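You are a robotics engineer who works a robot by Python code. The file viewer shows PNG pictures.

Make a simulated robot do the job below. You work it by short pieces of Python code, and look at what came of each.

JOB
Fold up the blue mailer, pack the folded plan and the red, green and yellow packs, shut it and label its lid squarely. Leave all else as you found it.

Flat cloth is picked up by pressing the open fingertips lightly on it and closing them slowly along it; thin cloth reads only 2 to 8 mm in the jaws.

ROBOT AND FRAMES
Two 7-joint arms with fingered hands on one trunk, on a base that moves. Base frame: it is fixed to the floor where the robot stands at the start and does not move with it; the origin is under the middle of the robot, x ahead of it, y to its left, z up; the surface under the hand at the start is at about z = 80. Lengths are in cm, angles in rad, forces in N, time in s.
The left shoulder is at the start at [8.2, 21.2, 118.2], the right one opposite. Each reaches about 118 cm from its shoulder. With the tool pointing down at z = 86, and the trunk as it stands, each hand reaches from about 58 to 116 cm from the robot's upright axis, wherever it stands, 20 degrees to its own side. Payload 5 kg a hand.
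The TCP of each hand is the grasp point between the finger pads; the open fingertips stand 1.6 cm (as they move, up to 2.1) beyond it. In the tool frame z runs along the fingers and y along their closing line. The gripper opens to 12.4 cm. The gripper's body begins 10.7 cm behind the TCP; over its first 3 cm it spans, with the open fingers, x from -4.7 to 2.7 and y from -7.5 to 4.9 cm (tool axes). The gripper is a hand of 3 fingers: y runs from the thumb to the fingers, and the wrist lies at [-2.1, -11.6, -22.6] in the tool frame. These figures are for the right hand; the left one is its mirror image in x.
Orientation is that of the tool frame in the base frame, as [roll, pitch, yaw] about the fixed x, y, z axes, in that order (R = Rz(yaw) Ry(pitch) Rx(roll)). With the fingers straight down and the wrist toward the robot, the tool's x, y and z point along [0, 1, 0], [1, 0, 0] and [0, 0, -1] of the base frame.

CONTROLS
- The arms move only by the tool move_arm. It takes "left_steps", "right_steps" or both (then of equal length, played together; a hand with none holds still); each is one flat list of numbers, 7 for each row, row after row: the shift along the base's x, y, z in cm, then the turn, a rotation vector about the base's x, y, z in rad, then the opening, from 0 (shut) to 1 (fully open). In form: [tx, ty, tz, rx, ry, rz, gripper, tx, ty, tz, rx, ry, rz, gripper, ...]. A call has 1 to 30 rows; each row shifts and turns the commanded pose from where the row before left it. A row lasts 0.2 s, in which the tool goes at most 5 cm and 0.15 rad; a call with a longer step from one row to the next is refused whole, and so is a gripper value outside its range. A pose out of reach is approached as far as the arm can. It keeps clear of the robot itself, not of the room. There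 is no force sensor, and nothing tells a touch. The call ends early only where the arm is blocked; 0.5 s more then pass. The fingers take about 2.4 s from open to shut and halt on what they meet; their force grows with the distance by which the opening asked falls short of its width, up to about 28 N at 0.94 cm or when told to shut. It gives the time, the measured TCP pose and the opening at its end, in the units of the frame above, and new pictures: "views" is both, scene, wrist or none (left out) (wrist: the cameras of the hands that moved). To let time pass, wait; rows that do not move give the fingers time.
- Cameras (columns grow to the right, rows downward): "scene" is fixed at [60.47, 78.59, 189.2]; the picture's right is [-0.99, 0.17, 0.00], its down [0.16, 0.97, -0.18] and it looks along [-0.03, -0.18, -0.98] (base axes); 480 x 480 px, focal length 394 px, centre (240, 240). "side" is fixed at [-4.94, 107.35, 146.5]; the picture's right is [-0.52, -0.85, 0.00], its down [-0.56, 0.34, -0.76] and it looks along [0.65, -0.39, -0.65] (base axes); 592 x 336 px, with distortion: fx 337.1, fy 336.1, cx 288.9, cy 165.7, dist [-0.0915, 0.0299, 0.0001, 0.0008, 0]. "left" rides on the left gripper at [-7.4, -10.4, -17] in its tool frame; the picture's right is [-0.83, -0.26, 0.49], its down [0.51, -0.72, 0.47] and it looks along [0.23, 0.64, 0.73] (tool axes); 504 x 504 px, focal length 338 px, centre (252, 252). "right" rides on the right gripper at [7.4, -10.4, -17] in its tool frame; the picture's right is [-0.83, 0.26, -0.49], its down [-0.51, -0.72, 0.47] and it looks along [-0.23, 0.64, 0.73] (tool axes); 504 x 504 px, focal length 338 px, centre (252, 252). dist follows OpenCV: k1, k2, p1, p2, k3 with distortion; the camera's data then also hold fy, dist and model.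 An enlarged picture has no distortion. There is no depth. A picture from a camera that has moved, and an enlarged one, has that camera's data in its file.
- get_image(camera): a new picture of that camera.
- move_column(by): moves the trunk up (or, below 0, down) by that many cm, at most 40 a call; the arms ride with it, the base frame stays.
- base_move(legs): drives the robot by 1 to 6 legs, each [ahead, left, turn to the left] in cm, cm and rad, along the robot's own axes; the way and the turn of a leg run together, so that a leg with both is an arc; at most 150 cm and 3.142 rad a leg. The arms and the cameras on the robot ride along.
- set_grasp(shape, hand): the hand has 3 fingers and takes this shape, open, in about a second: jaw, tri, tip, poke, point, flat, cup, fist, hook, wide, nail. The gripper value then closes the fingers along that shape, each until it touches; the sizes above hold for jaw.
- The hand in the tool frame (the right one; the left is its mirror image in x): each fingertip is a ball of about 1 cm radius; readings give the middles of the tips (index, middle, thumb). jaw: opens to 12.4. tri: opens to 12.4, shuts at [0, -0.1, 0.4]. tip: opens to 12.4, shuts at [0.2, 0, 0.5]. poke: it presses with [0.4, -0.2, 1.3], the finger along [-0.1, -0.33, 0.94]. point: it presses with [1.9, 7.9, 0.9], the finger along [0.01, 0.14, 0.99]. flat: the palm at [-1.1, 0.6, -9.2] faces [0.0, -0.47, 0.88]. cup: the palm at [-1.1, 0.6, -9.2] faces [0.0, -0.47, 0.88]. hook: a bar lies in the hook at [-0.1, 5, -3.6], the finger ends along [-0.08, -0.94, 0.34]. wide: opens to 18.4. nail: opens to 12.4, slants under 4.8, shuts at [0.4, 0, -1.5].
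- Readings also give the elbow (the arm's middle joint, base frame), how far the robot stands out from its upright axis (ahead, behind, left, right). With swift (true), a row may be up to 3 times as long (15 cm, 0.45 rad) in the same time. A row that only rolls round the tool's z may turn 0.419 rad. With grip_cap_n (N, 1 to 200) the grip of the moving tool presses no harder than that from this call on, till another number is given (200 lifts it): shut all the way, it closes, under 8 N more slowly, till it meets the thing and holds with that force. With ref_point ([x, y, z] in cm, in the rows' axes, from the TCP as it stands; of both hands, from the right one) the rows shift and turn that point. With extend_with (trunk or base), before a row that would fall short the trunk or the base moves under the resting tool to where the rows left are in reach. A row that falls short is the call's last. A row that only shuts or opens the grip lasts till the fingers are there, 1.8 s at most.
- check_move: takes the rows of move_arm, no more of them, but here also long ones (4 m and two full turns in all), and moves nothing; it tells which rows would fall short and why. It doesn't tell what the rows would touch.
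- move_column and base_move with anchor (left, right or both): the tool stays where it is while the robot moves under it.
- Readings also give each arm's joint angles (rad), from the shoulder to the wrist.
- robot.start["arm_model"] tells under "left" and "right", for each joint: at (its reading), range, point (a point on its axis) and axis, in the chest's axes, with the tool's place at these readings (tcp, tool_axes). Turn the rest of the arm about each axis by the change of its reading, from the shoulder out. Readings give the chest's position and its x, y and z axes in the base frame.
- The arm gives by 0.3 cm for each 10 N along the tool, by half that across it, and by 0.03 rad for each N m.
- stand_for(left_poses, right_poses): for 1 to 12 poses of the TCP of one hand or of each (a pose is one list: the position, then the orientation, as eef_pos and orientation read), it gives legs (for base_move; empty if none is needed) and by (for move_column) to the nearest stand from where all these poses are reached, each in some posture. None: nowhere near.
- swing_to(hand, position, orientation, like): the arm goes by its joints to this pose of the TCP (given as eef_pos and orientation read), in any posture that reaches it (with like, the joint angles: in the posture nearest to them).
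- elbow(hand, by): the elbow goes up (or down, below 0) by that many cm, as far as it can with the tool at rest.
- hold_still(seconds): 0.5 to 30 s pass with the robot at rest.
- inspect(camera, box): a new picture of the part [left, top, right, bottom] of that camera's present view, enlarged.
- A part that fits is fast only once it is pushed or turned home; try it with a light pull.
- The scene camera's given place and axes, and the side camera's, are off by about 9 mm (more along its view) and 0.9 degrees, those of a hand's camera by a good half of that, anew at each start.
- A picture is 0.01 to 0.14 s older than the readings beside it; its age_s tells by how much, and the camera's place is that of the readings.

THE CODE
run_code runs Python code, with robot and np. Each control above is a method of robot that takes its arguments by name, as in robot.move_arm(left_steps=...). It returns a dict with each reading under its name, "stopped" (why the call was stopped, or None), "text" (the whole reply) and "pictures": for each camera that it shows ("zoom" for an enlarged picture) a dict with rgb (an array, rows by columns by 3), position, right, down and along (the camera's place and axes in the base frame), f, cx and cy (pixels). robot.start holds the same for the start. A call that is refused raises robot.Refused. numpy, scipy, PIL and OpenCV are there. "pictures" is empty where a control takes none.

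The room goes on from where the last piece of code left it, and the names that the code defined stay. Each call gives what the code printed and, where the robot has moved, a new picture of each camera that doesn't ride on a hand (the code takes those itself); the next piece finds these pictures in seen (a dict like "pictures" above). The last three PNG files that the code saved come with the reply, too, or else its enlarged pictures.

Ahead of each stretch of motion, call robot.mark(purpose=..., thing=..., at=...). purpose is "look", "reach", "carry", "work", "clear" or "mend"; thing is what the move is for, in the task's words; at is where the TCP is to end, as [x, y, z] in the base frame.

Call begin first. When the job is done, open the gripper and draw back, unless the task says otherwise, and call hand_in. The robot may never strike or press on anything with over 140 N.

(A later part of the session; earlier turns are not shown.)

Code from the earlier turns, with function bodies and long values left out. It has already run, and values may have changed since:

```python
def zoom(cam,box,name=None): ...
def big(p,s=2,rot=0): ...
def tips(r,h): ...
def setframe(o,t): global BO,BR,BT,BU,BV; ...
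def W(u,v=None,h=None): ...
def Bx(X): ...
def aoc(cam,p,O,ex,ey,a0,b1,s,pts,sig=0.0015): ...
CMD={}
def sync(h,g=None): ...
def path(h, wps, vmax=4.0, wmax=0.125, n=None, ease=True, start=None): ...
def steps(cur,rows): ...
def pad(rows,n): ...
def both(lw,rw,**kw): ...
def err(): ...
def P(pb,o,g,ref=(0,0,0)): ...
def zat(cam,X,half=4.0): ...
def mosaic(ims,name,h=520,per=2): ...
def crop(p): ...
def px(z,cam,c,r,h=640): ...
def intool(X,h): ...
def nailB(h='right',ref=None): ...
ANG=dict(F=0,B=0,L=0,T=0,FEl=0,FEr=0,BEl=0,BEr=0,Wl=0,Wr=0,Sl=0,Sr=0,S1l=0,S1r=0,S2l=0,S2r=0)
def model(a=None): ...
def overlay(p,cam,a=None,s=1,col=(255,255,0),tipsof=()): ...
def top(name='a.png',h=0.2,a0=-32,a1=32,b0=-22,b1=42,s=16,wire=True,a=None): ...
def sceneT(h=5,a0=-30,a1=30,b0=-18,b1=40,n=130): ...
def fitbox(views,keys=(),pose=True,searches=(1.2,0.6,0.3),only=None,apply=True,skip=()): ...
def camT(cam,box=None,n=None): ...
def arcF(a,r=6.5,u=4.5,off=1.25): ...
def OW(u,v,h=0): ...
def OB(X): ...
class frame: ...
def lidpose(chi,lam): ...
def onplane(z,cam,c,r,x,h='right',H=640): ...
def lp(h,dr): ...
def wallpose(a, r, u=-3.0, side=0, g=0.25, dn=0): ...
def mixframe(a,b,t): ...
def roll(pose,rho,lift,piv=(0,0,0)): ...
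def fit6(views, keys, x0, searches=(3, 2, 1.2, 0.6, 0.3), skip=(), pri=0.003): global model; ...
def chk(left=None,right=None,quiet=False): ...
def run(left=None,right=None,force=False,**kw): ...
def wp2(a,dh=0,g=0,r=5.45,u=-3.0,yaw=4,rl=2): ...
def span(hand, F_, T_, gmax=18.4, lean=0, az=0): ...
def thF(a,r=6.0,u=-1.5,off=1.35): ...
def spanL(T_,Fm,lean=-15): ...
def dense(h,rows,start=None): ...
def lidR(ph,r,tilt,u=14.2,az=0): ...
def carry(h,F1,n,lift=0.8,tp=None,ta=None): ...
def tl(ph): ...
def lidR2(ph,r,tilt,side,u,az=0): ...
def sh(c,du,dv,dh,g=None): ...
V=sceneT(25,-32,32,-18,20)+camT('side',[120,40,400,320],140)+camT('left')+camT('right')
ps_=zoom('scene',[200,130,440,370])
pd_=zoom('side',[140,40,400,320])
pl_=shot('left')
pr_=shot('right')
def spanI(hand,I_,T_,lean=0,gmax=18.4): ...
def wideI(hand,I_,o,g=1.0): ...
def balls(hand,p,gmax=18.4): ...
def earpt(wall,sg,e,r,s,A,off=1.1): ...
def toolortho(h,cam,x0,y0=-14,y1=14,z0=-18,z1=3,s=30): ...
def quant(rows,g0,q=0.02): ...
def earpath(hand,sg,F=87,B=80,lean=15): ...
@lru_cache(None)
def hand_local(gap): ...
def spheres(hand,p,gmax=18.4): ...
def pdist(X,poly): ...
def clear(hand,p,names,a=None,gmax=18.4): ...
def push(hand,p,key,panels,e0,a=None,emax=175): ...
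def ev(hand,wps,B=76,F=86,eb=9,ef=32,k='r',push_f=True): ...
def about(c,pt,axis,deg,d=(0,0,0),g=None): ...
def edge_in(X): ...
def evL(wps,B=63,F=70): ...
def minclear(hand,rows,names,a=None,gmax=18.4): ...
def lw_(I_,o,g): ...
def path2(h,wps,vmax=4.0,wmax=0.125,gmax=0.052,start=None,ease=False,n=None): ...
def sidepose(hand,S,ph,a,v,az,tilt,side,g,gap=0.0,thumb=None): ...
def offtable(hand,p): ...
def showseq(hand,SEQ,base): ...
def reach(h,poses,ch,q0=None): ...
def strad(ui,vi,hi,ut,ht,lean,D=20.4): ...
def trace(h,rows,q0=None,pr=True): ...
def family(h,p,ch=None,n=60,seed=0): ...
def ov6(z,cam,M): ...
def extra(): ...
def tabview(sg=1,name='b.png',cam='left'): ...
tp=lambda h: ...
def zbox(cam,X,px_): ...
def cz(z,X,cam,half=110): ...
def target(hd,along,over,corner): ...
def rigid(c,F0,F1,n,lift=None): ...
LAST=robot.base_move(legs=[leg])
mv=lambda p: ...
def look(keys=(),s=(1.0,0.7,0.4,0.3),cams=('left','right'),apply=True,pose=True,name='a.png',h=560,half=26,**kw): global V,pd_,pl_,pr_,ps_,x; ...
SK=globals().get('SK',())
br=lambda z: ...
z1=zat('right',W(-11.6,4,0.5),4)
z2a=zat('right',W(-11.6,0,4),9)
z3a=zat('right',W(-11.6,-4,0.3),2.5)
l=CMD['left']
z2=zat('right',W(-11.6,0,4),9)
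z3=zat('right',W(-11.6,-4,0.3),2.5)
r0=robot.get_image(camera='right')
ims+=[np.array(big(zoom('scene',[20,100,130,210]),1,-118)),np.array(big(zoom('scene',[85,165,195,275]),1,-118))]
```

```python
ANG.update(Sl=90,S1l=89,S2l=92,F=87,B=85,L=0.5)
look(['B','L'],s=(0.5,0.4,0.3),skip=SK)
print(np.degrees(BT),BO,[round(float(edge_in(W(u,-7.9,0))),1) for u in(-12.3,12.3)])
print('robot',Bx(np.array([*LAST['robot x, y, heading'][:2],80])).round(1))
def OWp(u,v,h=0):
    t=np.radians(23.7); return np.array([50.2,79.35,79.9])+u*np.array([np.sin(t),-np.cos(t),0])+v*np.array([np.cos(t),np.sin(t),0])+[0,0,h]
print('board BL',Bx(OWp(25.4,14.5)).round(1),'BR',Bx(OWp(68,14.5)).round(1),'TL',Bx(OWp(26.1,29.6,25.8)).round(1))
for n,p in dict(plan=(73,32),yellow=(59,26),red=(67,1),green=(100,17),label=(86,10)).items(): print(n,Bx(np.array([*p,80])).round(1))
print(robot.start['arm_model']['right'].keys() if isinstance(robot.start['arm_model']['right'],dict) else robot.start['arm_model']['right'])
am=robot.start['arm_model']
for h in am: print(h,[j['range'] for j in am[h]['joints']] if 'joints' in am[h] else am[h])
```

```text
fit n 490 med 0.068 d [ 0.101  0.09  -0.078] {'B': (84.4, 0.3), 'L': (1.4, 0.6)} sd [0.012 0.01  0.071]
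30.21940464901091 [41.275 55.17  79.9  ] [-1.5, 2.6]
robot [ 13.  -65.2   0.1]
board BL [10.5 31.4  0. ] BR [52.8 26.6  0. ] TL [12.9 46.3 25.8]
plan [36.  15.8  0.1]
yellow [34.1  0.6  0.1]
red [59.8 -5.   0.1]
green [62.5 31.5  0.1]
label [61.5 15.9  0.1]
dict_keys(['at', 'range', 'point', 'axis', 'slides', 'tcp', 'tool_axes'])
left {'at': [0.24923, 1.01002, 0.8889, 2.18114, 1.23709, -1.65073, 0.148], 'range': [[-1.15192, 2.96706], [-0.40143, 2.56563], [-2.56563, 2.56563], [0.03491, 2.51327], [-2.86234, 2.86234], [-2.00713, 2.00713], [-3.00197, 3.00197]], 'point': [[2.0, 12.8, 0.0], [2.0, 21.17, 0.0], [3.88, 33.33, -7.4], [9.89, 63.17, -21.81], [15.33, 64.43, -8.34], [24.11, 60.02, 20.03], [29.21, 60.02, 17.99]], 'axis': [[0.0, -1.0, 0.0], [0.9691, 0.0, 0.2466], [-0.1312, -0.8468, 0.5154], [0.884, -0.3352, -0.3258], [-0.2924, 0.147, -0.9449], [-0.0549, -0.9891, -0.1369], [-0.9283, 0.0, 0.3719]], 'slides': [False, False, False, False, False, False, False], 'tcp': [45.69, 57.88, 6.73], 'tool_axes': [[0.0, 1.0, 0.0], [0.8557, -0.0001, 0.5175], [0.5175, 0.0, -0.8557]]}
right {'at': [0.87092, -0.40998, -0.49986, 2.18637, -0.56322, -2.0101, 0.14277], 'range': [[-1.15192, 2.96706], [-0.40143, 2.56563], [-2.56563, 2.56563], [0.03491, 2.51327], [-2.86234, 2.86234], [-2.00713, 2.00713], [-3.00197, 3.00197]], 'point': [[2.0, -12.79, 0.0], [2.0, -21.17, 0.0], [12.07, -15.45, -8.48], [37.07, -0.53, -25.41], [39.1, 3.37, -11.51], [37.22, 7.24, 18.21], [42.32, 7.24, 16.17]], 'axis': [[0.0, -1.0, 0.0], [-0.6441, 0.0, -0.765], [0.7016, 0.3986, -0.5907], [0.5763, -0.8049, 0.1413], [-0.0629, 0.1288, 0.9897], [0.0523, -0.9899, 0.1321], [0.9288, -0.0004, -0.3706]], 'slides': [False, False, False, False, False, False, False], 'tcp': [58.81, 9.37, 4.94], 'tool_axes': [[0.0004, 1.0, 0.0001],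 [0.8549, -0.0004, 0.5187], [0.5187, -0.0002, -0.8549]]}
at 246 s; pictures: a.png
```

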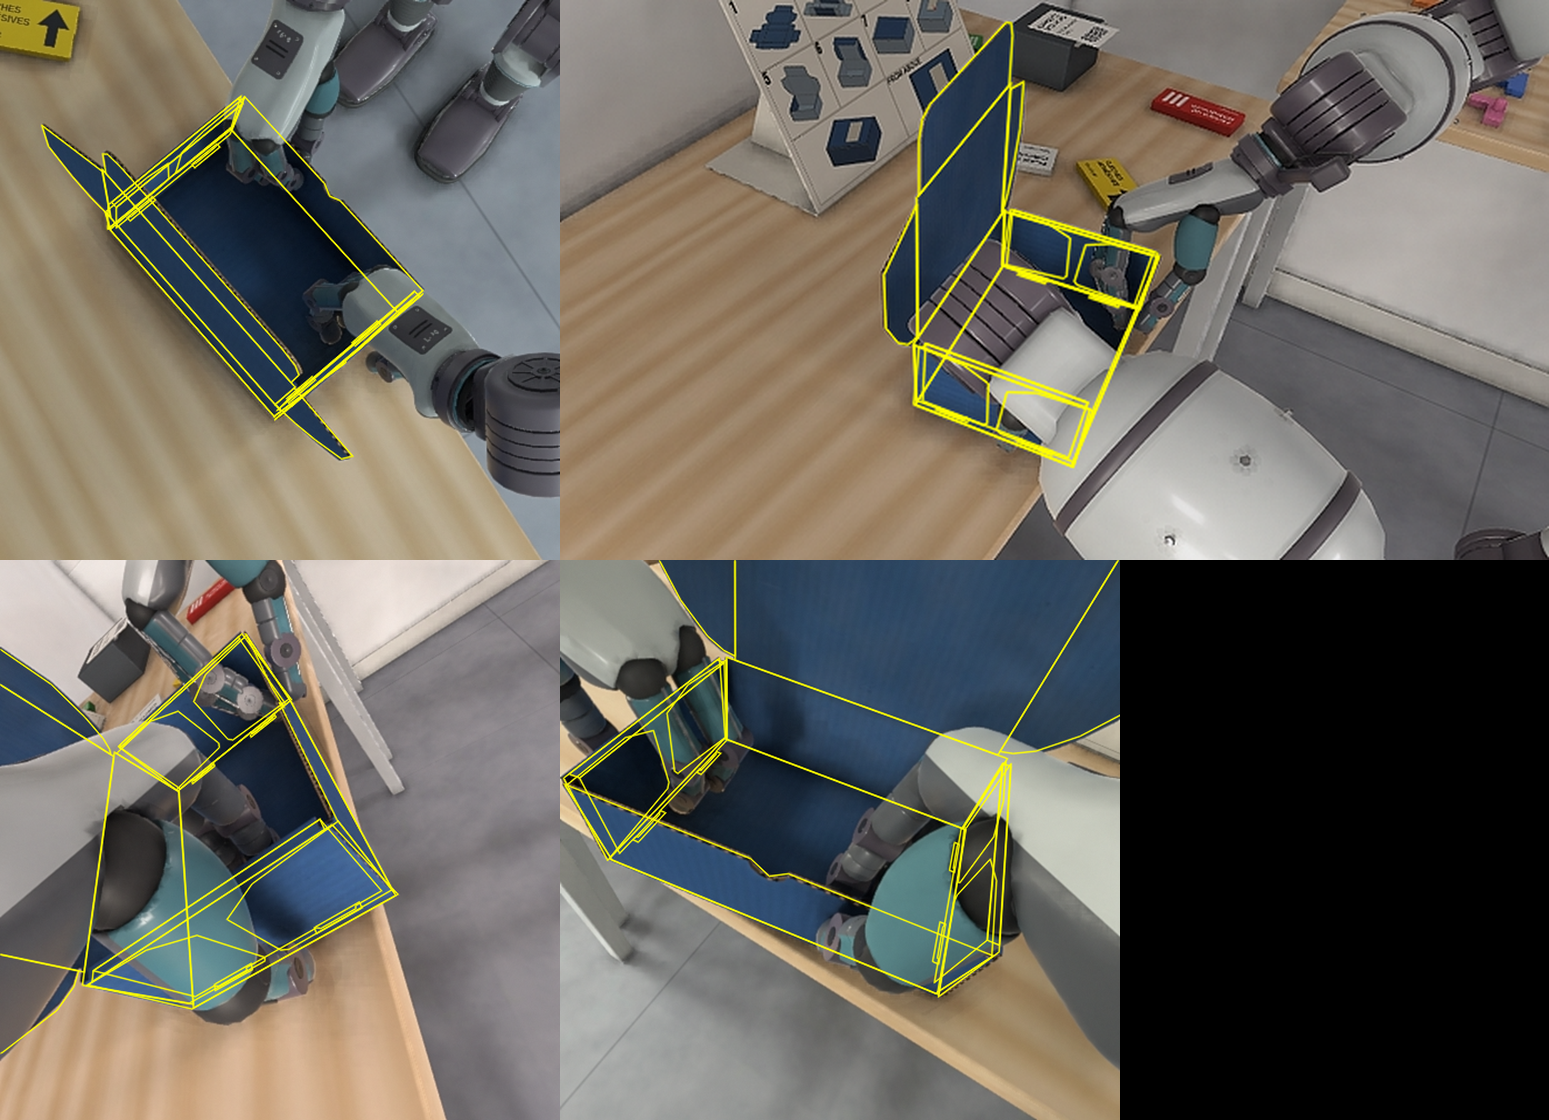

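```python
def lidframe(a=None):
    a={**ANG,**(a or {})}; B=np.radians(a['B']); t=np.radians(a['B']+a['L'])
    return np.array([0,7.88+7.84*np.cos(B),0.1+7.84*np.sin(B)]),np.array([0,np.cos(t),np.sin(t)]),np.array([0,-np.sin(t),np.cos(t)])
def wingpt(sg,s,d,w,off,a=None):
    H,es,ni=lidframe(a); w=np.radians(w); eu=np.array([sg,0,0.])
    return H+11.22*eu+s*es+d*(eu*np.cos(w)+ni*np.sin(w))+off*(eu*np.sin(w)-ni*np.cos(w))
def wideT(hand,T_,o,g):
    gap=18.4*g; zt=np.interp(gap,[0,12.4,14.4,16.4,18.4],[0.36,0.25,-0.1,-0.8,-1.85])
    return P(T_,o,g,(0,-gap/2-1.07,zt))
WSEQ=[(-14,5.8,7.8,10,0.5),(0,5.8,7.8,10,0.5),(30,5.6,7.8,10,0.5),(60,5.0,8.0,10,0.5),(90,4.5,8.3,10,0.5),(120,4.2,8.6,10,0.4),(150,4.0,9,8,0.25),(172,3.8,9,5,0.1)]
def wingposes(hand,side=72):
    sg=1 if hand=='right' else -1
    return [wideT(hand,wingpt(sg,s,d,w,1.15),(-sg*-az*-1,0,sg*side),g) if False else wideT(hand,wingpt(sg,s,d,w,1.15),(-sg*az,0,sg*side),g) for w,d,s,az,g in WSEQ]
F1=(W(0,6.5,0),BT); F0=(BO.copy(),BT)
with frame(*F1):
    WP=wingposes('left'); e=-30
    for s,p in zip(WSEQ,WP):
        e,c=push('left',p,'Wl',['Wl'],int(max(e,-30)))
        print(s[0],e,c,Bx(p[0]).round(1),{k:v[:2] for k,v in minclear('left',[p],['L','B','Sl','T']).items()},balls('left',p).round(1).tolist())
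    trace('left',WP)
```

```text
-14 -11 (0.02, 'tdist', [-18.0, 10.6, 16.0]) [-17.8  17.3  15.6] {'L': (4.71, 'tdist'), 'B': (8.19, 'tdist'), 'Sl': (8.23, 'tdist'), 'T': (8.8, 'tdist')} [[-18.2, 22.9, 16.3], [-18.9, 22.8, 13.9], [-16.5, 11.7, 15.5]]
0 1 (0.1, 'tdist', [-17.9, 9.1, 16.0]) [-18.3  15.9  15.7] {'L': (4.7, 'tdist'), 'B': (8.15, 'tdist'), 'Sl': (8.08, 'tdist'), 'T': (8.82, 'tdist')} [[-18.6, 21.5, 16.4], [-19.4, 21.4, 14.0], [-16.9, 10.4, 15.6]]
30 1 (0.47, 'tdist', [-18.0, 9.1, 16.1]) [-17.9  13.   15.9] {'L': (4.49, 'tdist'), 'B': (8.05, 'tdist'), 'Sl': (7.77, 'tdist'), 'T': (8.68, 'tdist')} [[-18.3, 18.6, 16.6], [-19.0, 18.4, 14.3], [-16.6, 7.4, 15.8]]
60 1 (2.39, 'tprox', [-17.9, 9.2, 16.9]) [-16.   11.   16.2] {'L': (3.93, 'tdist'), 'B': (8.06, 'tdist'), 'Sl': (7.35, 'tdist'), 'T': (8.11, 'tdist')} [[-16.3, 16.6, 16.9], [-17.1, 16.5, 14.6], [-14.6, 5.5, 16.1]]
90 1 (2.88, 'tbase', [-18.1, 9.3, 18.3]) [-13.6  10.3  16.6] {'L': (3.48, 'tdist'), 'B': (8.28, 'tdist'), 'Sl': (7.37, 'tdist'), 'T': (7.42, 'tdist')} [[-14.0, 15.9, 17.3], [-14.7, 15.8, 15.0], [-12.3, 4.8, 16.5]]
120 1 (1.49, 'palm', [-18.1, 9.4, 20.3]) [-11.2   9.7  16.9] {'L': (3.08, 'tdist'), 'B': (8.13, 'mdist'), 'Sl': (7.93, 'tdist'), 'T': (6.31, 'idist')} [[-11.4, 14.4, 17.6], [-12.2, 14.3, 15.2], [-10.0, 5.1, 16.8]]
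150 4 (0.01, 'palm', [-18.1, 9.1, 20.1]) [-9.1  9.6 17.2] {'L': (1.85, 'tdist'), 'B': (7.6, 'mdist'), 'Sl': (8.22, 'mdist'), 'T': (5.19, 'idist')} [[-8.9, 12.9, 17.9], [-9.7, 12.9, 15.6], [-8.3, 6.3, 17.1]]
172 16 (0.02, 'palm', [-17.8, 7.7, 20.3]) [-8.1  9.6 17.1] {'L': (0.51, 'tdist'), 'B': (6.93, 'mdist'), 'Sl': (7.98, 'mdist'), 'T': (4.58, 'iprox')} [[-7.6, 11.5, 17.8], [-8.4, 11.5, 15.5], [-7.6, 7.7, 17.0]]
[ 1.01  0.36 -0.21  1.01  1.6  -0.94  0.12] 0.0 [-29. -41.  20.]
[ 0.98  0.38 -0.21  1.07  1.6  -0.94  0.14] 0.0 [-30. -43.  19.]
[ 0.9   0.42 -0.2   1.19  1.59 -0.93  0.21] 0.0 [-31. -46.  17.]
[ 0.85  0.43 -0.21  1.3   1.56 -0.9   0.27] 0.0 [-31. -48.  16.]
[ 0.83  0.42 -0.23  1.36  1.53 -0.87  0.33] 0.0 [-31. -49.  15.]
[ 0.81  0.42 -0.25  1.41  1.49 -0.85  0.38] 0.0 [-30. -49.  15.]
[ 0.82  0.4  -0.27  1.41  1.49 -0.86  0.38] 0.001 [-30. -49.  15.]
[ 0.84  0.39 -0.28  1.38  1.52 -0.9   0.33] 0.0 [-29. -48.  15.]
at 246 s; pictures: none, as the robot has not moved
```

```python
l=CMD['left']
pT=wideI('left',(-11.65,-1.4,8.95),(-90,20,0),0.2)
print(balls('left',pT).round(1),minclear('left',[pT],['S1l','Sl','S2l','F']))
wps=[sh(l,0.3,0,3.0),sh(l,0.1,0.3,6.3),sh(pT,0.2,0,1.3),sh(pT,0,0,0.3)]
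rows=path2('left',wps,vmax=2.0,ease=True); print(len(rows),minclear('left',rows,['S1l','Sl','S2l','F','Wl']))
robot.mark(purpose='work',thing='top of the left side wall',at=[float(v) for v in pT[0]])
run(left=rows); err()
za=zat('right',W(-11.6,0,4),9)
run(left=[sh(pT,0,0,0),sh(pT,0,0,-0.3),sh(pT,0,0,-0.3)]); err(); print(Bx(tips(LAST,'left')).round(2))
zb=zat('right',W(-11.6,0,4),9); zc=zat('right',W(-11.6,4,0.3),2.5)
mosaic([br(za),br(zb),br(zc)],'a.png',620,3)
```

```text
[[-11.7  -1.4   9. ]
 [-11.6   1.1   9. ]
 [-17.   -0.5   7. ]] {'S1l': (-0.18, 'idist', 0), 'Sl': (0.03, 'idist', 0), 'S2l': (-0.18, 'idist', 0), 'F': (5.85, 'idist', 0)}
8 {'S1l': (0.12, 'idist', 7), 'Sl': (0.29, 'idist', 7), 'S2l': (0.12, 'idist', 7), 'F': (3.62, 'iprox', 0), 'Wl': (5.92, 'palm', 7)}
l meas-cmd B [-0.131 -0.084  0.096] rot [-0.115  0.027  0.377]
r meas-cmd B [-0.232  0.179  0.124] rot [0.022 0.002 0.1  ]
l meas-cmd B [-0.319 -0.01   0.666] rot [ 0.116 -0.488  0.319]
r meas-cmd B [-0.233  0.156  0.114] rot [0.129 0.009 0.061]
[[-12.05  -1.38   9.16]
 [-11.81   1.06   9.25]
 [-17.33  -0.61   7.31]]
at 249 s; pictures: scene, side, a.png
```

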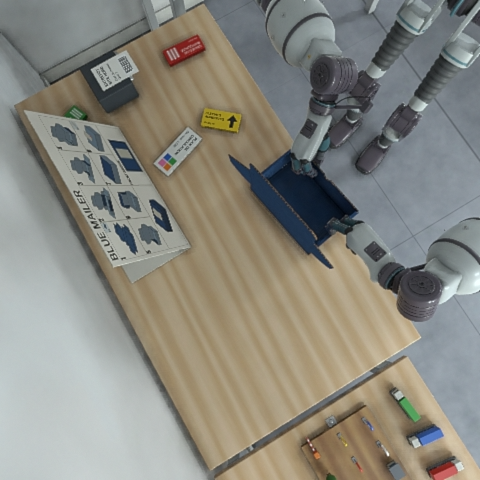

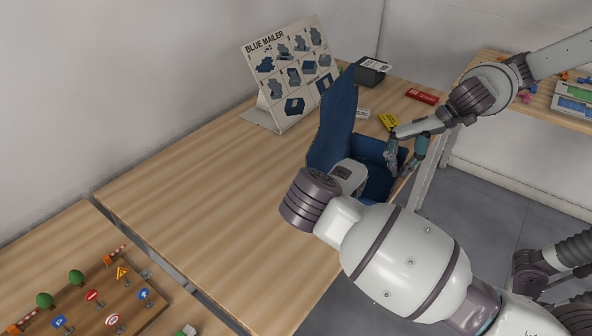

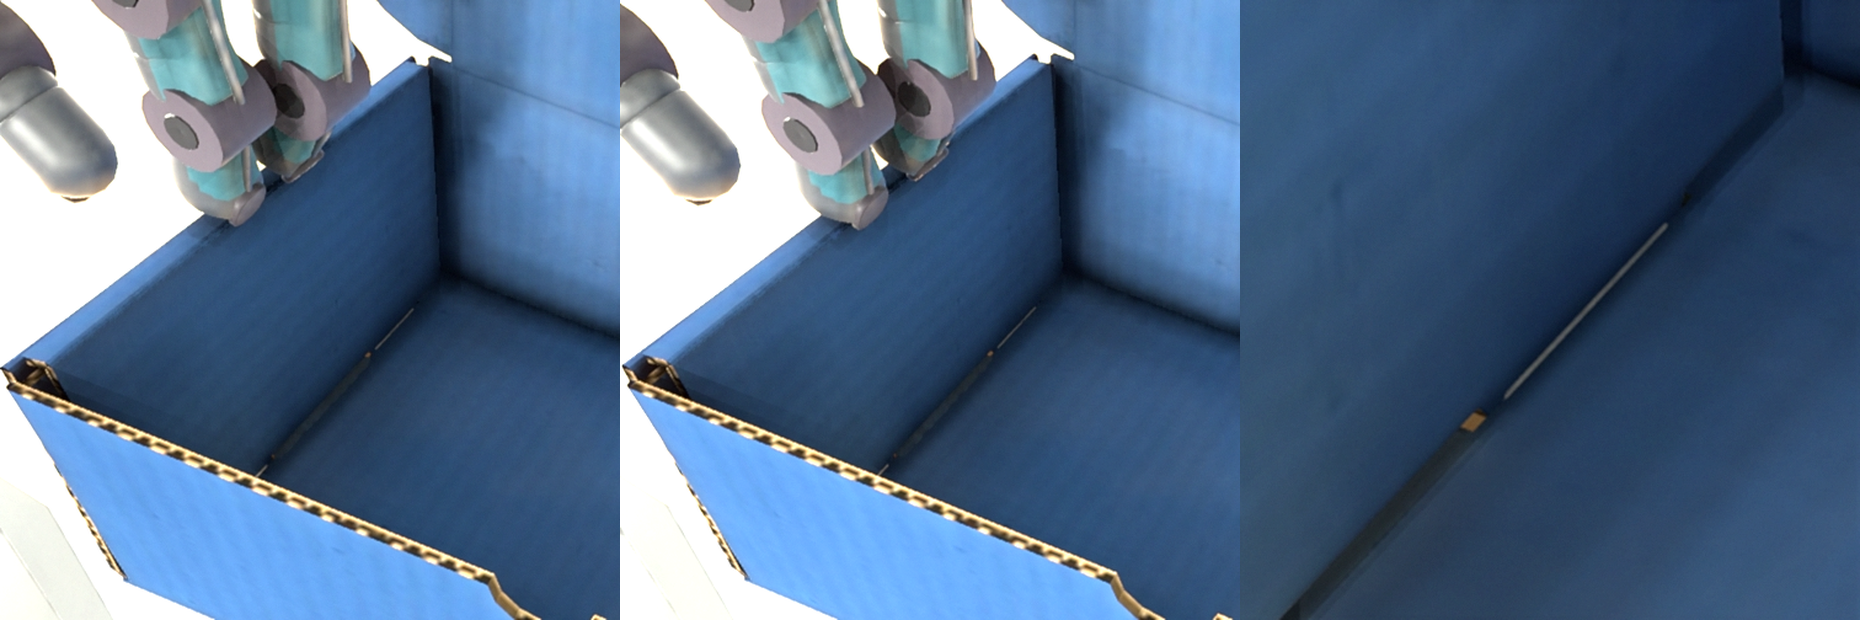

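```python
l=CMD['left']; r_=CMD['right']
F0=(BO.copy(),BT); F1=(W(0,6.5,0),BT)
with frame(*F1):
    WP=wingposes('left')
    lw=[sh(l,-1.0,0,2.0),P((-22,-3,14),(-50,10,-35),0.4),P((-27,9,15.5),(-10,0,-62),0.5),sh(WP[0],-6,1.5,0)]
    rowsL=path2('left',lw,vmax=3.0,ease=True); print(len(rowsL))
    print(minclear('left',rowsL[4:],['Wl','L','B','Sl','table']))
print(minclear('left',rowsL[:12],['Wl','L','B','Sl','table']))
n=len(rowsL)
rr=[sh(r_,0,0,0.1),sh(r_,0,0,0.2)]+rigid(sh(r_,0,0,0.2),F0,F1,9); e_=rr[-1]; rr+=[sh(e_,0,0,-0.3),sh(e_,0,0,-0.55)]
q=trace('left',rowsL,pr=False); print(q.round(2)); chk(left=rowsL,right=rr)
```

```text
19
{'Wl': (3.6, 'imid', 6), 'L': (8.65, 'mprox', 2), 'B': (10.34, 'mmid', 3), 'Sl': (5.2, 'mdist', 0), 'table': (10.35, 'tdist', 0)}
{'Wl': (-0.97, 'mprox', 6), 'L': (4.12, 'mprox', 4), 'B': (6.59, 'mdist', 3), 'Sl': (1.12, 'idist', 0), 'table': (7.22, 'tdist', 0)}
[ 1.11  0.4  -0.23  0.81  1.71 -1.01 -0.02]
CHECK: every row is in reach
at 249 s; pictures: scene, side
```

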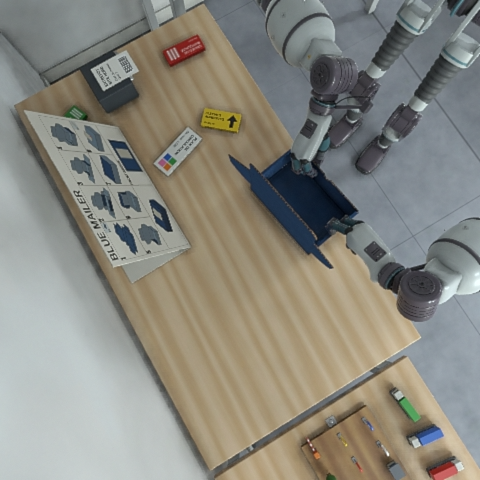

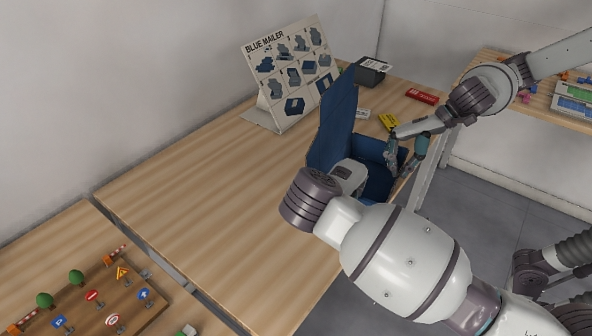

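```python
with frame(*F1):
    lw=[sh(l,-1.0,0,2.0),P((-23.5,-6,13.5),(-52,10,-33),0.38),P((-27,6,15.5),(-14,0,-60),0.5),sh(WP[0],-5,1.0,0)]
    rowsL=path2('left',lw,vmax=3.0,ease=True); print(len(rowsL))
    print(minclear('left',rowsL[4:],['Wl','L','B','Sl','table']))
print(minclear('left',rowsL[:12],['Wl','L','B','Sl','table']))
robot.mark(purpose='carry',thing='blue mailer (fully onto the table)',at=[float(v) for v in rr[-1][0]])
run(left=quant(rowsL,0.2),right=rr)
setframe(*F1); BO[2]=79.9
err()
look(['B','L','Wl'],skip=SK)
print(np.degrees(BT),[round(float(edge_in(W(u,-7.9,0))),1) for u in(-12.3,12.3)])
```

```text
19
{'Wl': (3.78, 'tdist', 13), 'L': (9.72, 'tdist', 14), 'B': (11.67, 'tdist', 14), 'Sl': (5.89, 'mdist', 0), 'table': (10.09, 'tdist', 0)}
{'Wl': (2.23, 'mprox', 6), 'L': (5.97, 'mprox', 2), 'B': (6.85, 'mdist', 0), 'Sl': (1.15, 'mdist', 0), 'table': (7.26, 'tdist', 0)}
l meas-cmd B [0.045 0.094 0.177] rot [-0.65   0.029 -0.149]
r meas-cmd B [-0.28  -0.067  0.484] rot [0.125 0.067 0.233]
fit n 680 med 0.082 d [-0.119 -0.064 -0.806] {'B': (81.7, 0.1), 'L': (0.6, 0.2), 'Wl': (11.0, 0.3)} sd [0.011 0.013 0.05 ]
29.413791398284793 [5.0, 8.7]
at 254 s; pictures: scene, side, a.png
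```

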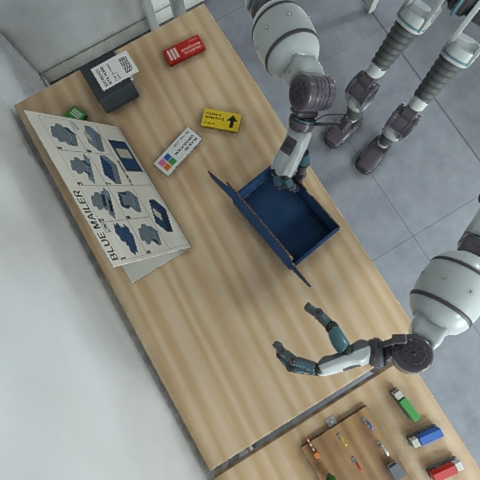

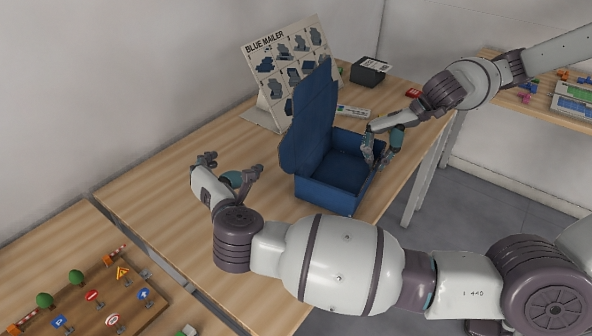

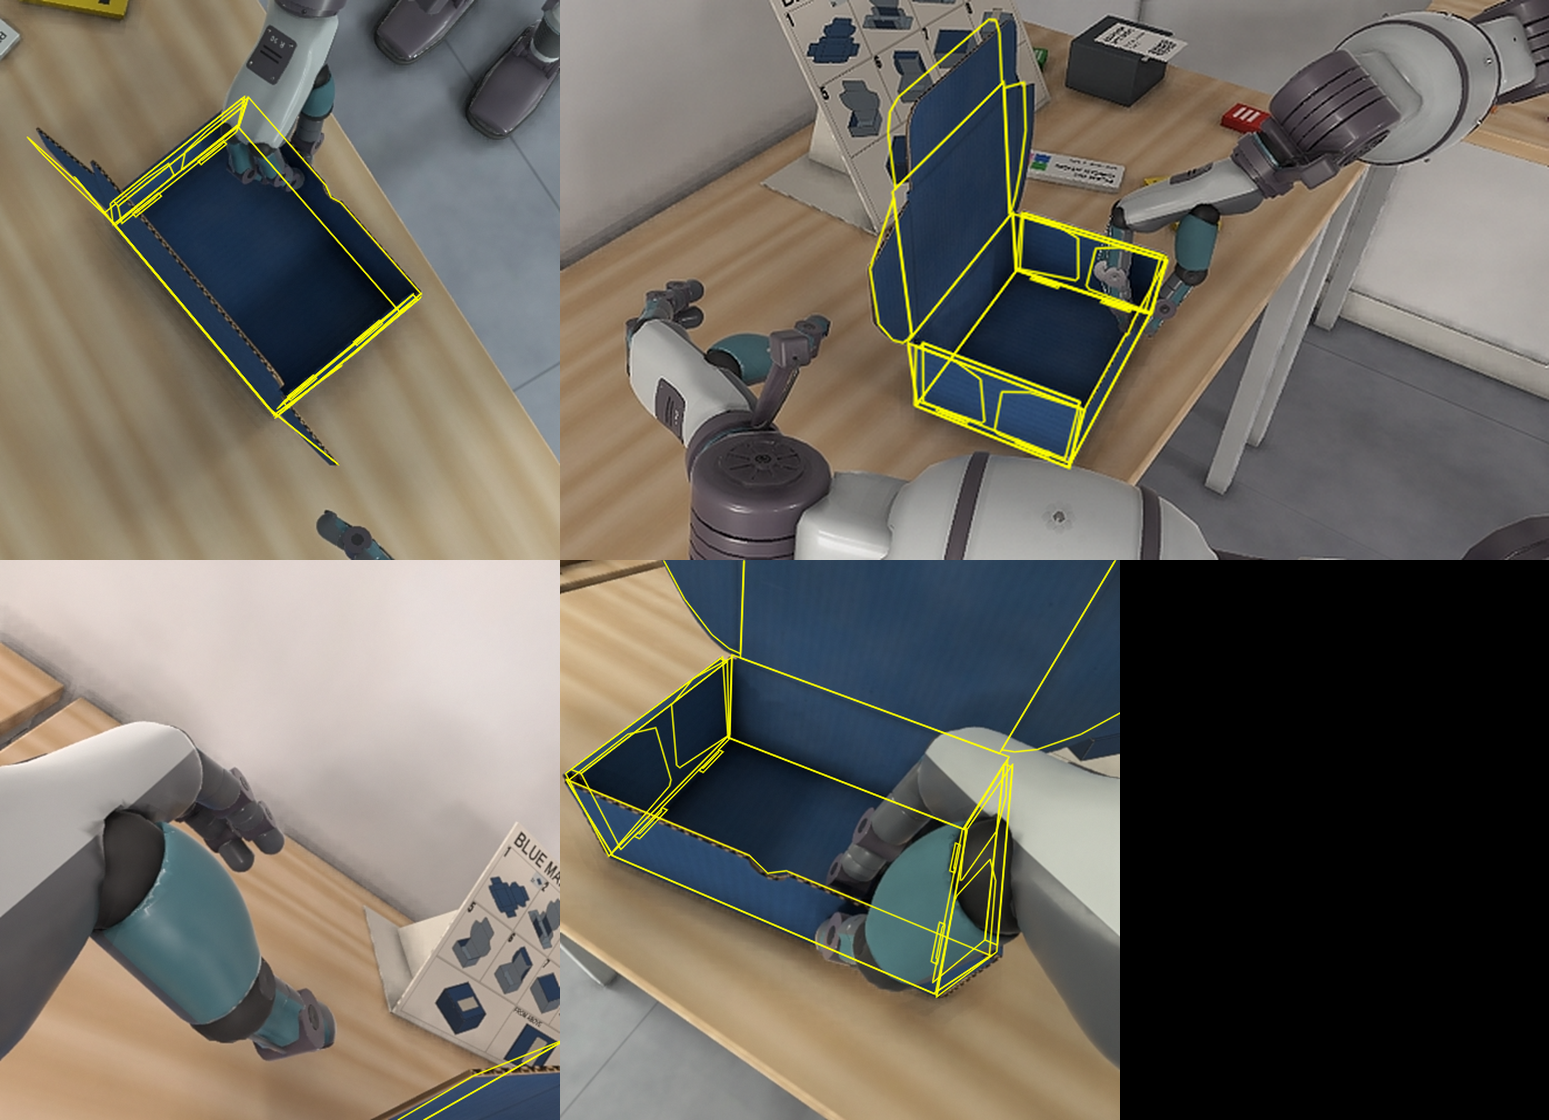

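```python
ANG.update(B=84.5,L=1,Wl=2,Wr=-5)
look(['L'],s=(0.8,0.5,0.3),skip=('Wl','Wr','F','FEl','FEr','BEl','BEr'))
WP=wingposes('left')
rowsW=path2('left',WP,vmax=1.5,gmax=0.045,ease=True); e=-20
for p in rowsW:
    e,c=push('left',p,'Wl',['Wl'],int(e)); print(e,c,round(p[2],2),{k:v[:2] for k,v in minclear('left',[p],['L','Sl']).items()})
```

```text
fit n 567 med 0.085 d [0.026 0.021 0.162] {'L': (3.3, 0.1)} sd [0.011 0.012 0.07 ]
-20 (1.68, 'tdist', [-17.7, 11.3, 15.5]) 0.5 {'L': (8.53, 'tdist'), 'Sl': (10.66, 'tdist')}
-20 (0.0, 'tdist', [-17.7, 11.3, 15.5]) 0.5 {'L': (6.68, 'tdist'), 'Sl': (9.38, 'tdist')}
-14 (0.03, 'tdist', [-17.9, 10.6, 15.9]) 0.5 {'L': (5.4, 'tdist'), 'Sl': (8.58, 'tdist')}
-11 (0.03, 'tdist', [-18.0, 10.2, 16.1]) 0.5 {'L': (4.7, 'tdist'), 'Sl': (8.2, 'tdist')}
1 (0.03, 'tdist', [-17.9, 8.8, 16.0]) 0.5 {'L': (4.7, 'tdist'), 'Sl': (8.05, 'tdist')}
16 (-0.0, 'tdist', [-16.7, 7.4, 15.7]) 0.5 {'L': (4.64, 'tdist'), 'Sl': (7.9, 'tdist')}
31 (0.02, 'tdist', [-15.9, 6.1, 15.8]) 0.5 {'L': (4.48, 'tdist'), 'Sl': (7.72, 'tdist')}
47 (0.03, 'tdist', [-14.7, 5.2, 15.9]) 0.5 {'L': (4.16, 'tdist'), 'Sl': (7.43, 'tdist')}
64 (-0.0, 'tdist', [-13.3, 4.6, 16.1]) 0.5 {'L': (3.86, 'tdist'), 'Sl': (7.2, 'tdist')}
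83 (0.02, 'tdist', [-11.8, 4.5, 16.3]) 0.5 {'L': (3.51, 'tdist'), 'Sl': (7.17, 'tdist')}
99 (0.01, 'tdist', [-10.5, 4.7, 16.4]) 0.48 {'L': (3.36, 'tdist'), 'Sl': (7.33, 'tdist')}
113 (0.02, 'tdist', [-9.6, 5.1, 16.5]) 0.43 {'L': (3.2, 'tdist'), 'Sl': (7.59, 'tdist')}
124 (0.02, 'tdist', [-8.9, 5.5, 16.6]) 0.39 {'L': (2.97, 'tdist'), 'Sl': (7.89, 'tdist')}
134 (0.05, 'tdist', [-8.4, 6.0, 16.8]) 0.34 {'L': (2.65, 'tdist'), 'Sl': (7.99, 'mdist')}
143 (0.06, 'tdist', [-8.0, 6.5, 16.9]) 0.3 {'L': (2.28, 'tdist'), 'Sl': (7.99, 'mdist')}
150 (0.02, 'tdist', [-7.7, 6.9, 16.9]) 0.25 {'L': (1.9, 'tdist'), 'Sl': (7.99, 'mdist')}
157 (0.0, 'tdist', [-7.5, 7.4, 16.9]) 0.21 {'L': (1.48, 'tdist'), 'Sl': (7.93, 'mdist')}
164 (0.05, 'tdist', [-7.4, 7.9, 16.9]) 0.16 {'L': (1.1, 'tdist'), 'Sl': (7.9, 'mdist')}
170 (0.05, 'tdist', [-7.4, 8.3, 16.9]) 0.12 {'L': (0.71, 'tdist'), 'Sl': (7.86, 'mdist')}
173 (0.05, 'tdist', [-7.4, 8.5, 16.9]) 0.1 {'L': (0.51, 'tdist'), 'Sl': (7.82, 'mdist')}
at 254 s; pictures: a.png
```

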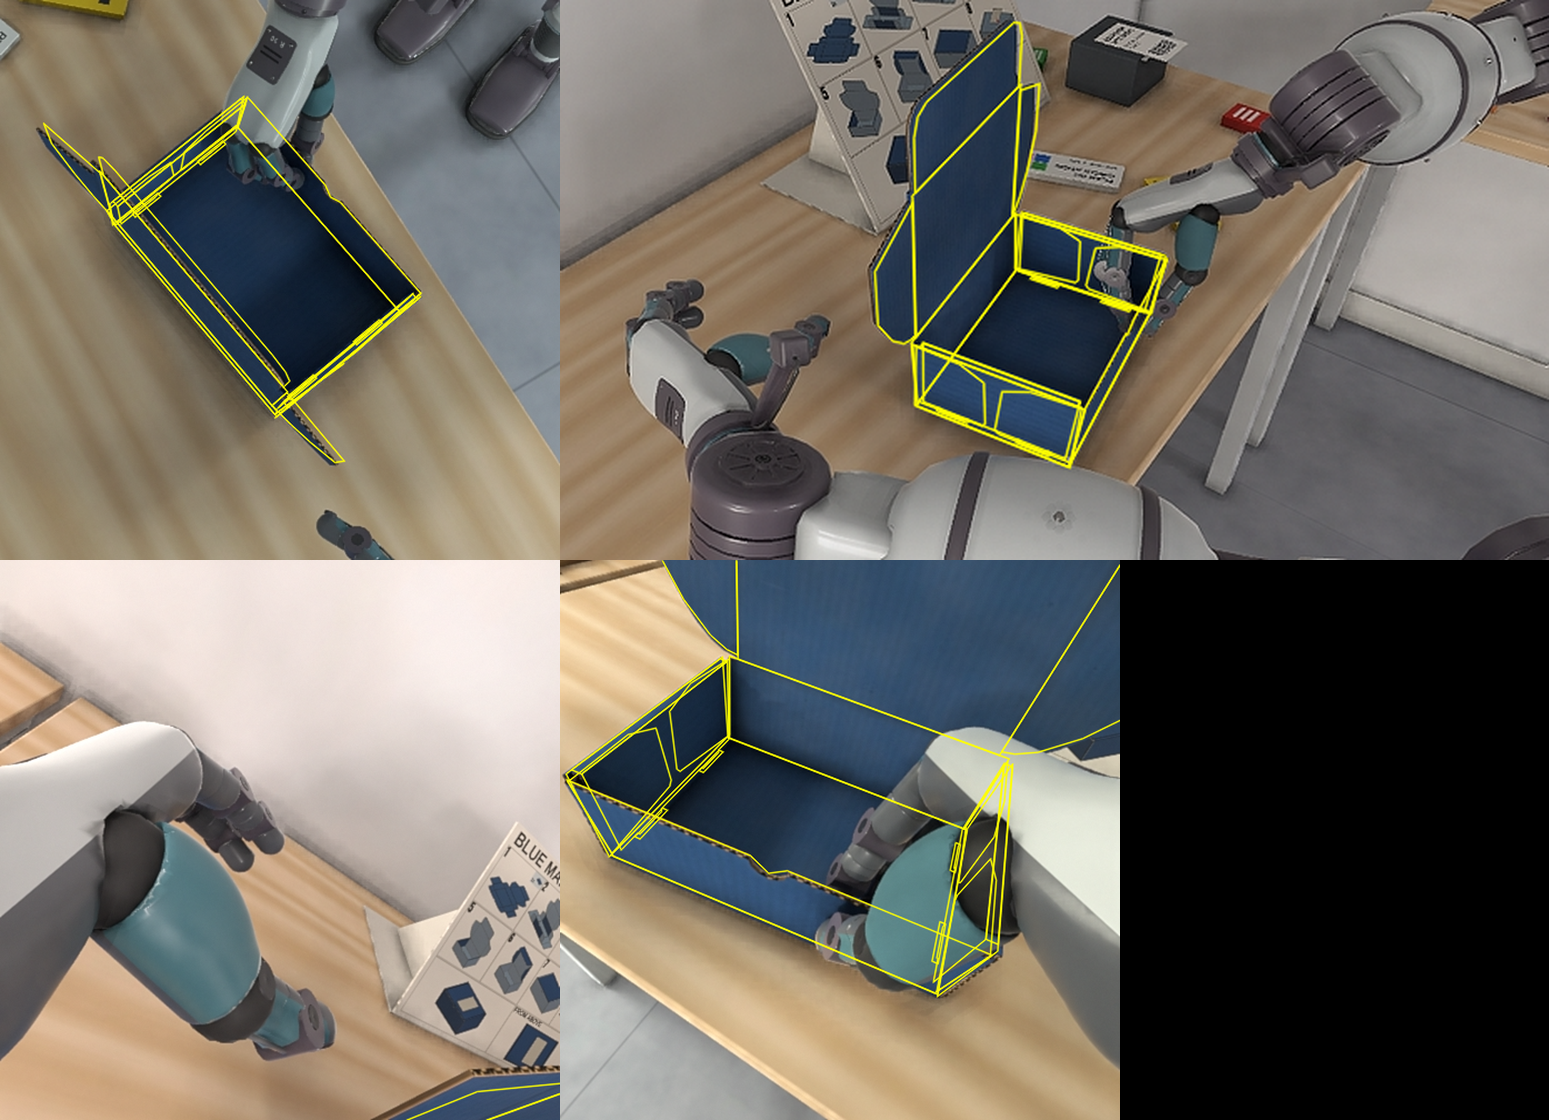

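```python
ANG.update(L=1)
WP=wingposes('left')
rowsW=path2('left',WP[:6],vmax=1.4,gmax=0.045,ease=True)
robot.mark(purpose='work',thing='left lid wing of the blue mailer',at=[float(v) for v in WP[-1][0]])
run(left=quant(rowsW,0.5)); err(); print(Bx(tips(LAST,'left')).round(1))
ANG.update(Wl=120,L=-3)
look([],s=(0.6,0.4,0.3),skip=('Wl','Wr','F','FEl','FEr','BEl','BEr','L','T'))
```

```text
l meas-cmd B [-0.254  0.019  0.321] rot [-0.732  0.07  -0.124]
r meas-cmd B [-0.255 -0.107  0.304] rot [0.017 0.06  0.215]
[[-11.6  14.5  17.8]
 [-12.3  14.5  15.6]
 [-10.1   4.6  17.3]]
fit n 251 med 0.154 d [-0.052 -0.17   0.22 ] {} sd [0.019 0.017 0.101]
at 258 s; pictures: scene, side, a.png
```

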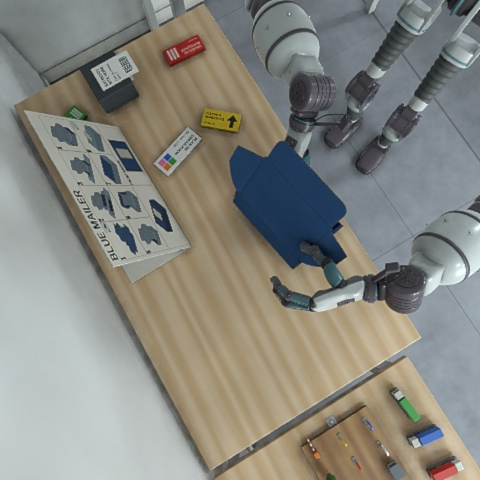

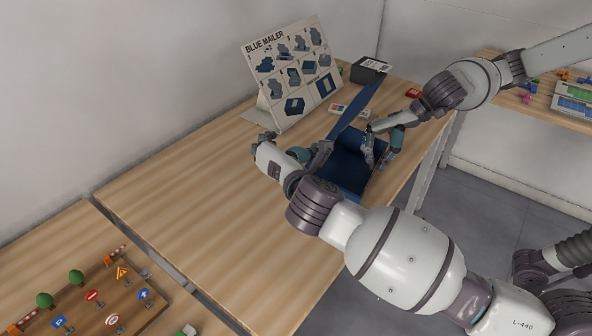

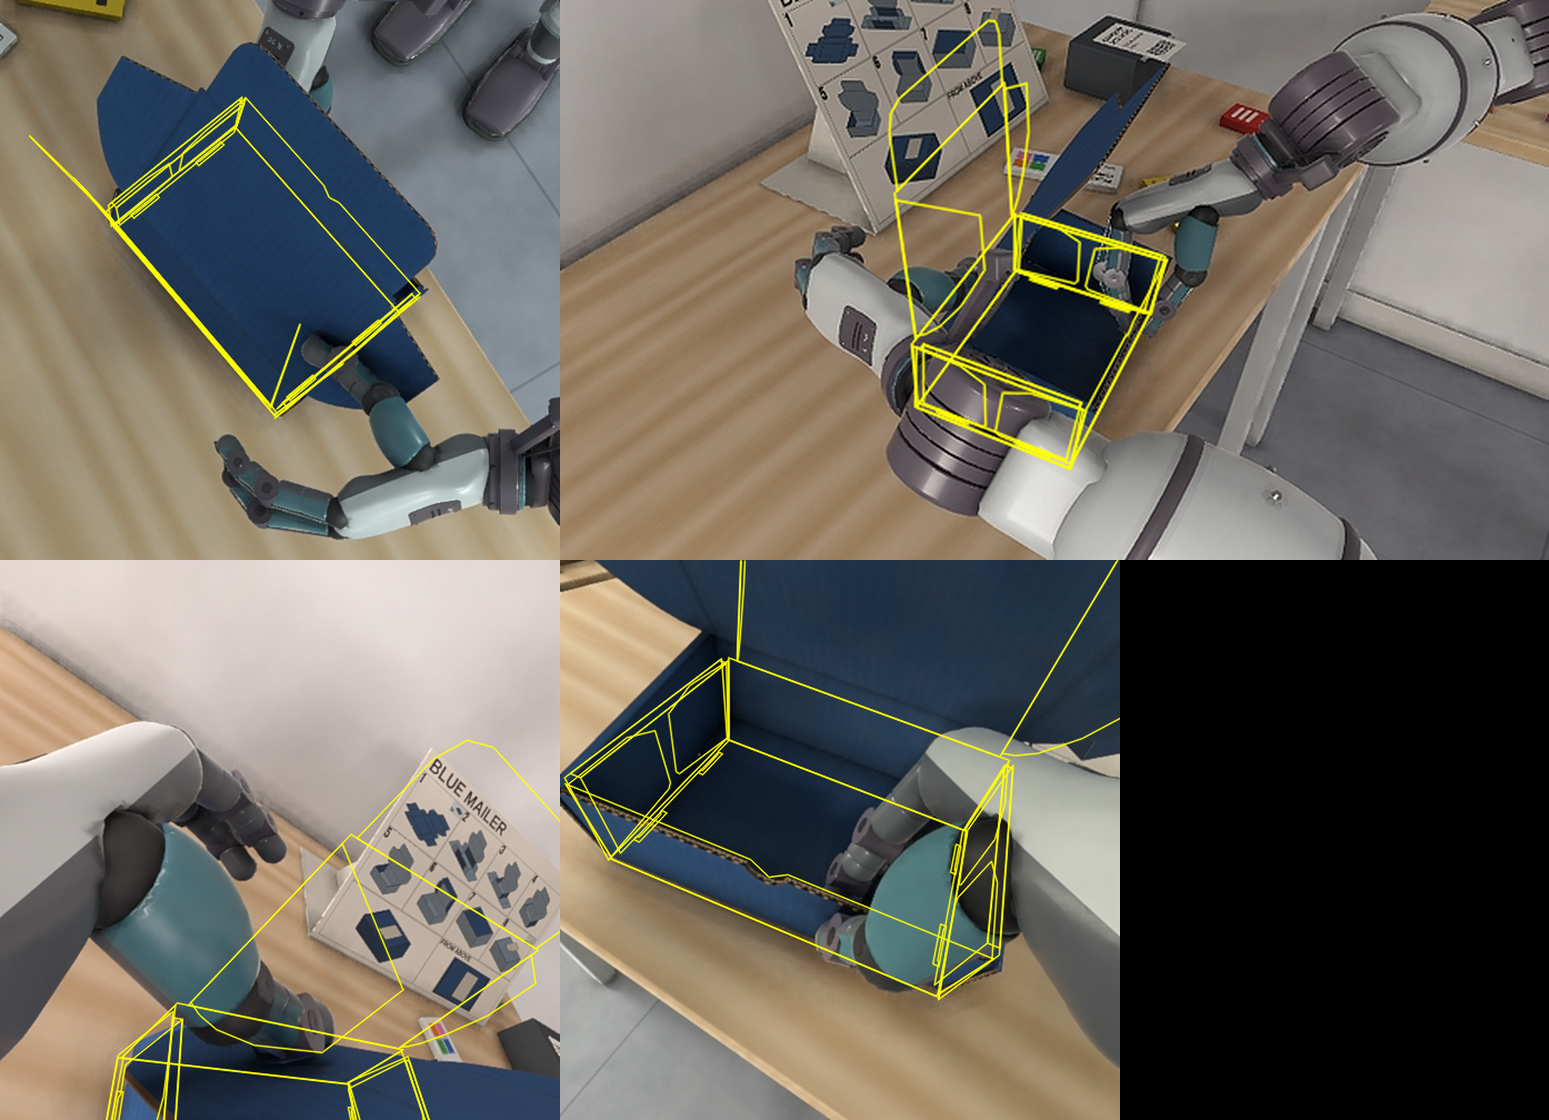

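```python
ANG.update(B=91,L=38,Wl=10,Wr=-3,T=0,F=84)
look(['L','Wl','Wr','T','B'],s=(2.0,1.2,0.7,0.4,0.3),skip=('F','FEl','FEr','BEl','BEr'),cams=('right',))
```

```text
fit n 405 med 0.073 d [ 0.02  -0.081  0.386] {'L': (47.2, 0.2), 'Wl': (-3.1, 0.7), 'Wr': (10.2, 0.5), 'T': (-17.8, 0.3), 'B': (82.4, 0.2)} sd [0.025 0.015 0.091]
at 258 s; pictures: a.png
```

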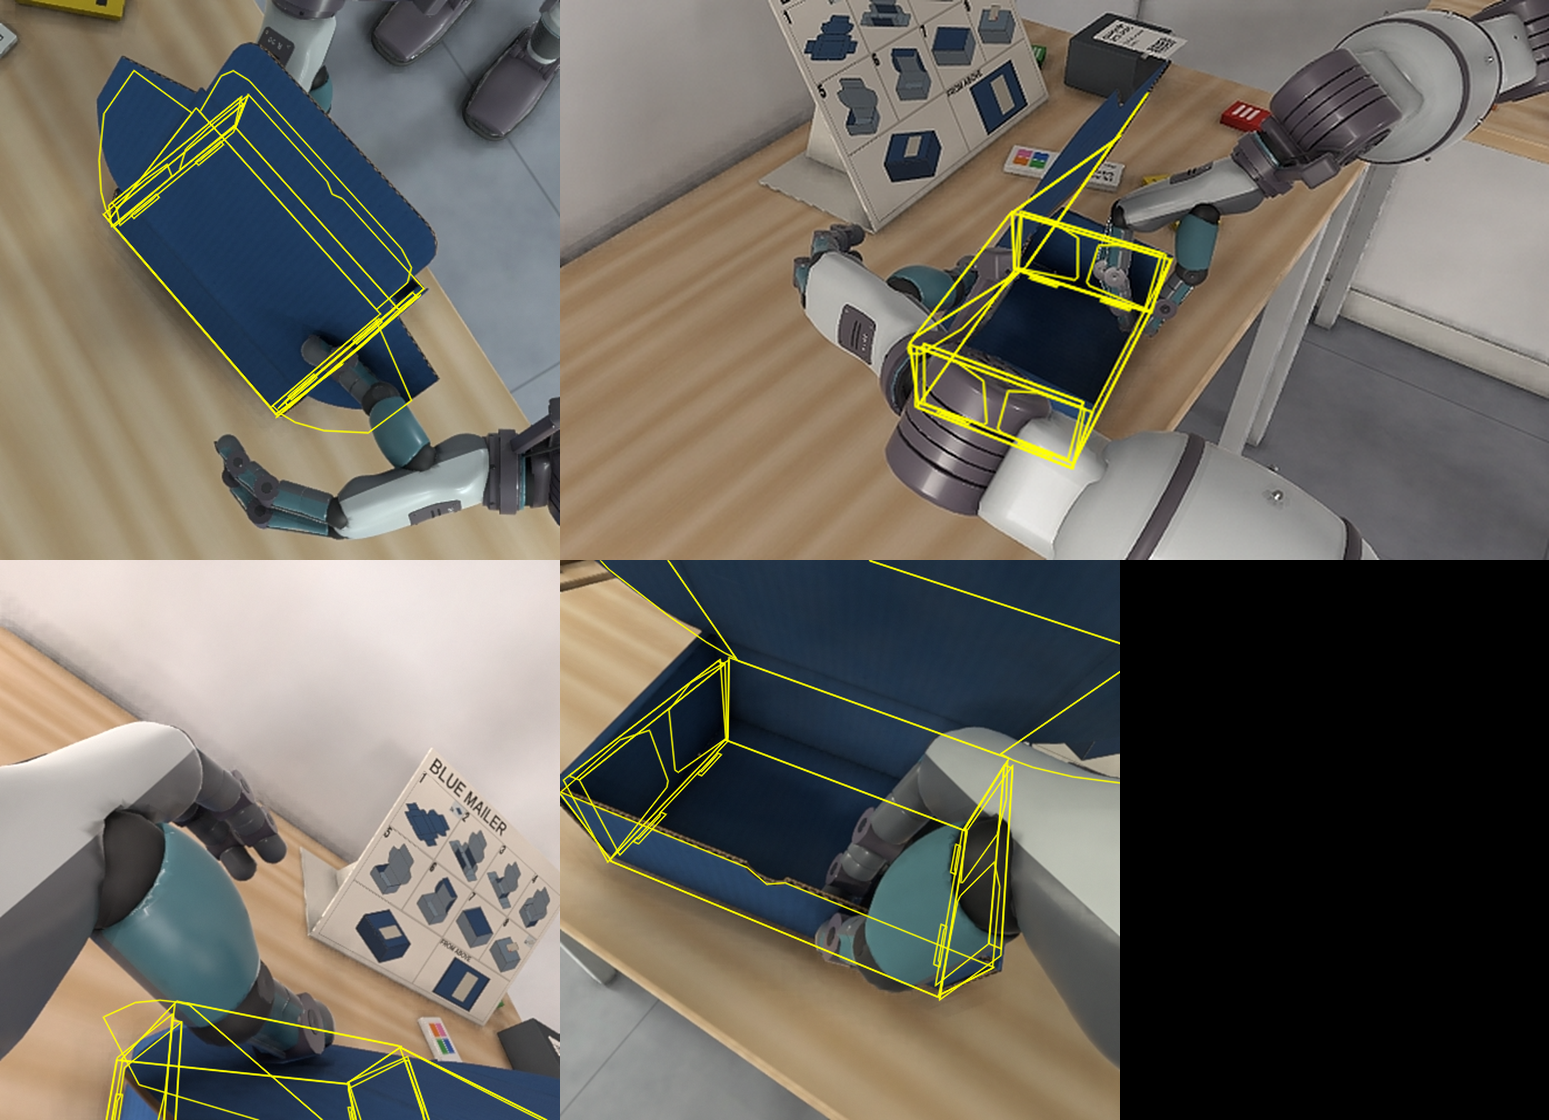

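```python
setframe(W(0.0,0.2,0),np.radians(29.6)); BO[2]=79.9
ANG.update(B=91,L=22,Wl=10,Wr=-3,T=0,F=89)
res,M6=fit6(V,['pitch','L','Wl','B'],{'pitch':13},searches=(2,1.2,0.6,0.3),skip=('FEl','FEr','BEl','BEr','Wr'))
print(res)
mosaic([ov6(ps_,'scene',M6),ov6(pd_,'side',M6),ov6(pl_,'left',M6),ov6(pr_,'right',M6)],'a.png',560,2)
```

```text
fit n 510 med 0.112 d [-0.26   0.524  1.467] {'pitch': (-11.3, 0.1), 'L': (28.5, 0.3), 'Wl': (72.1, 4.4), 'B': (70.9, 0.2)} sd [0.015 0.018 0.069]
{'pitch': -11.25877732156451, 'L': 28.465417103766104, 'Wl': 72.1197748520908, 'B': 70.88296595899514}
at 258 s; pictures: a.png
```

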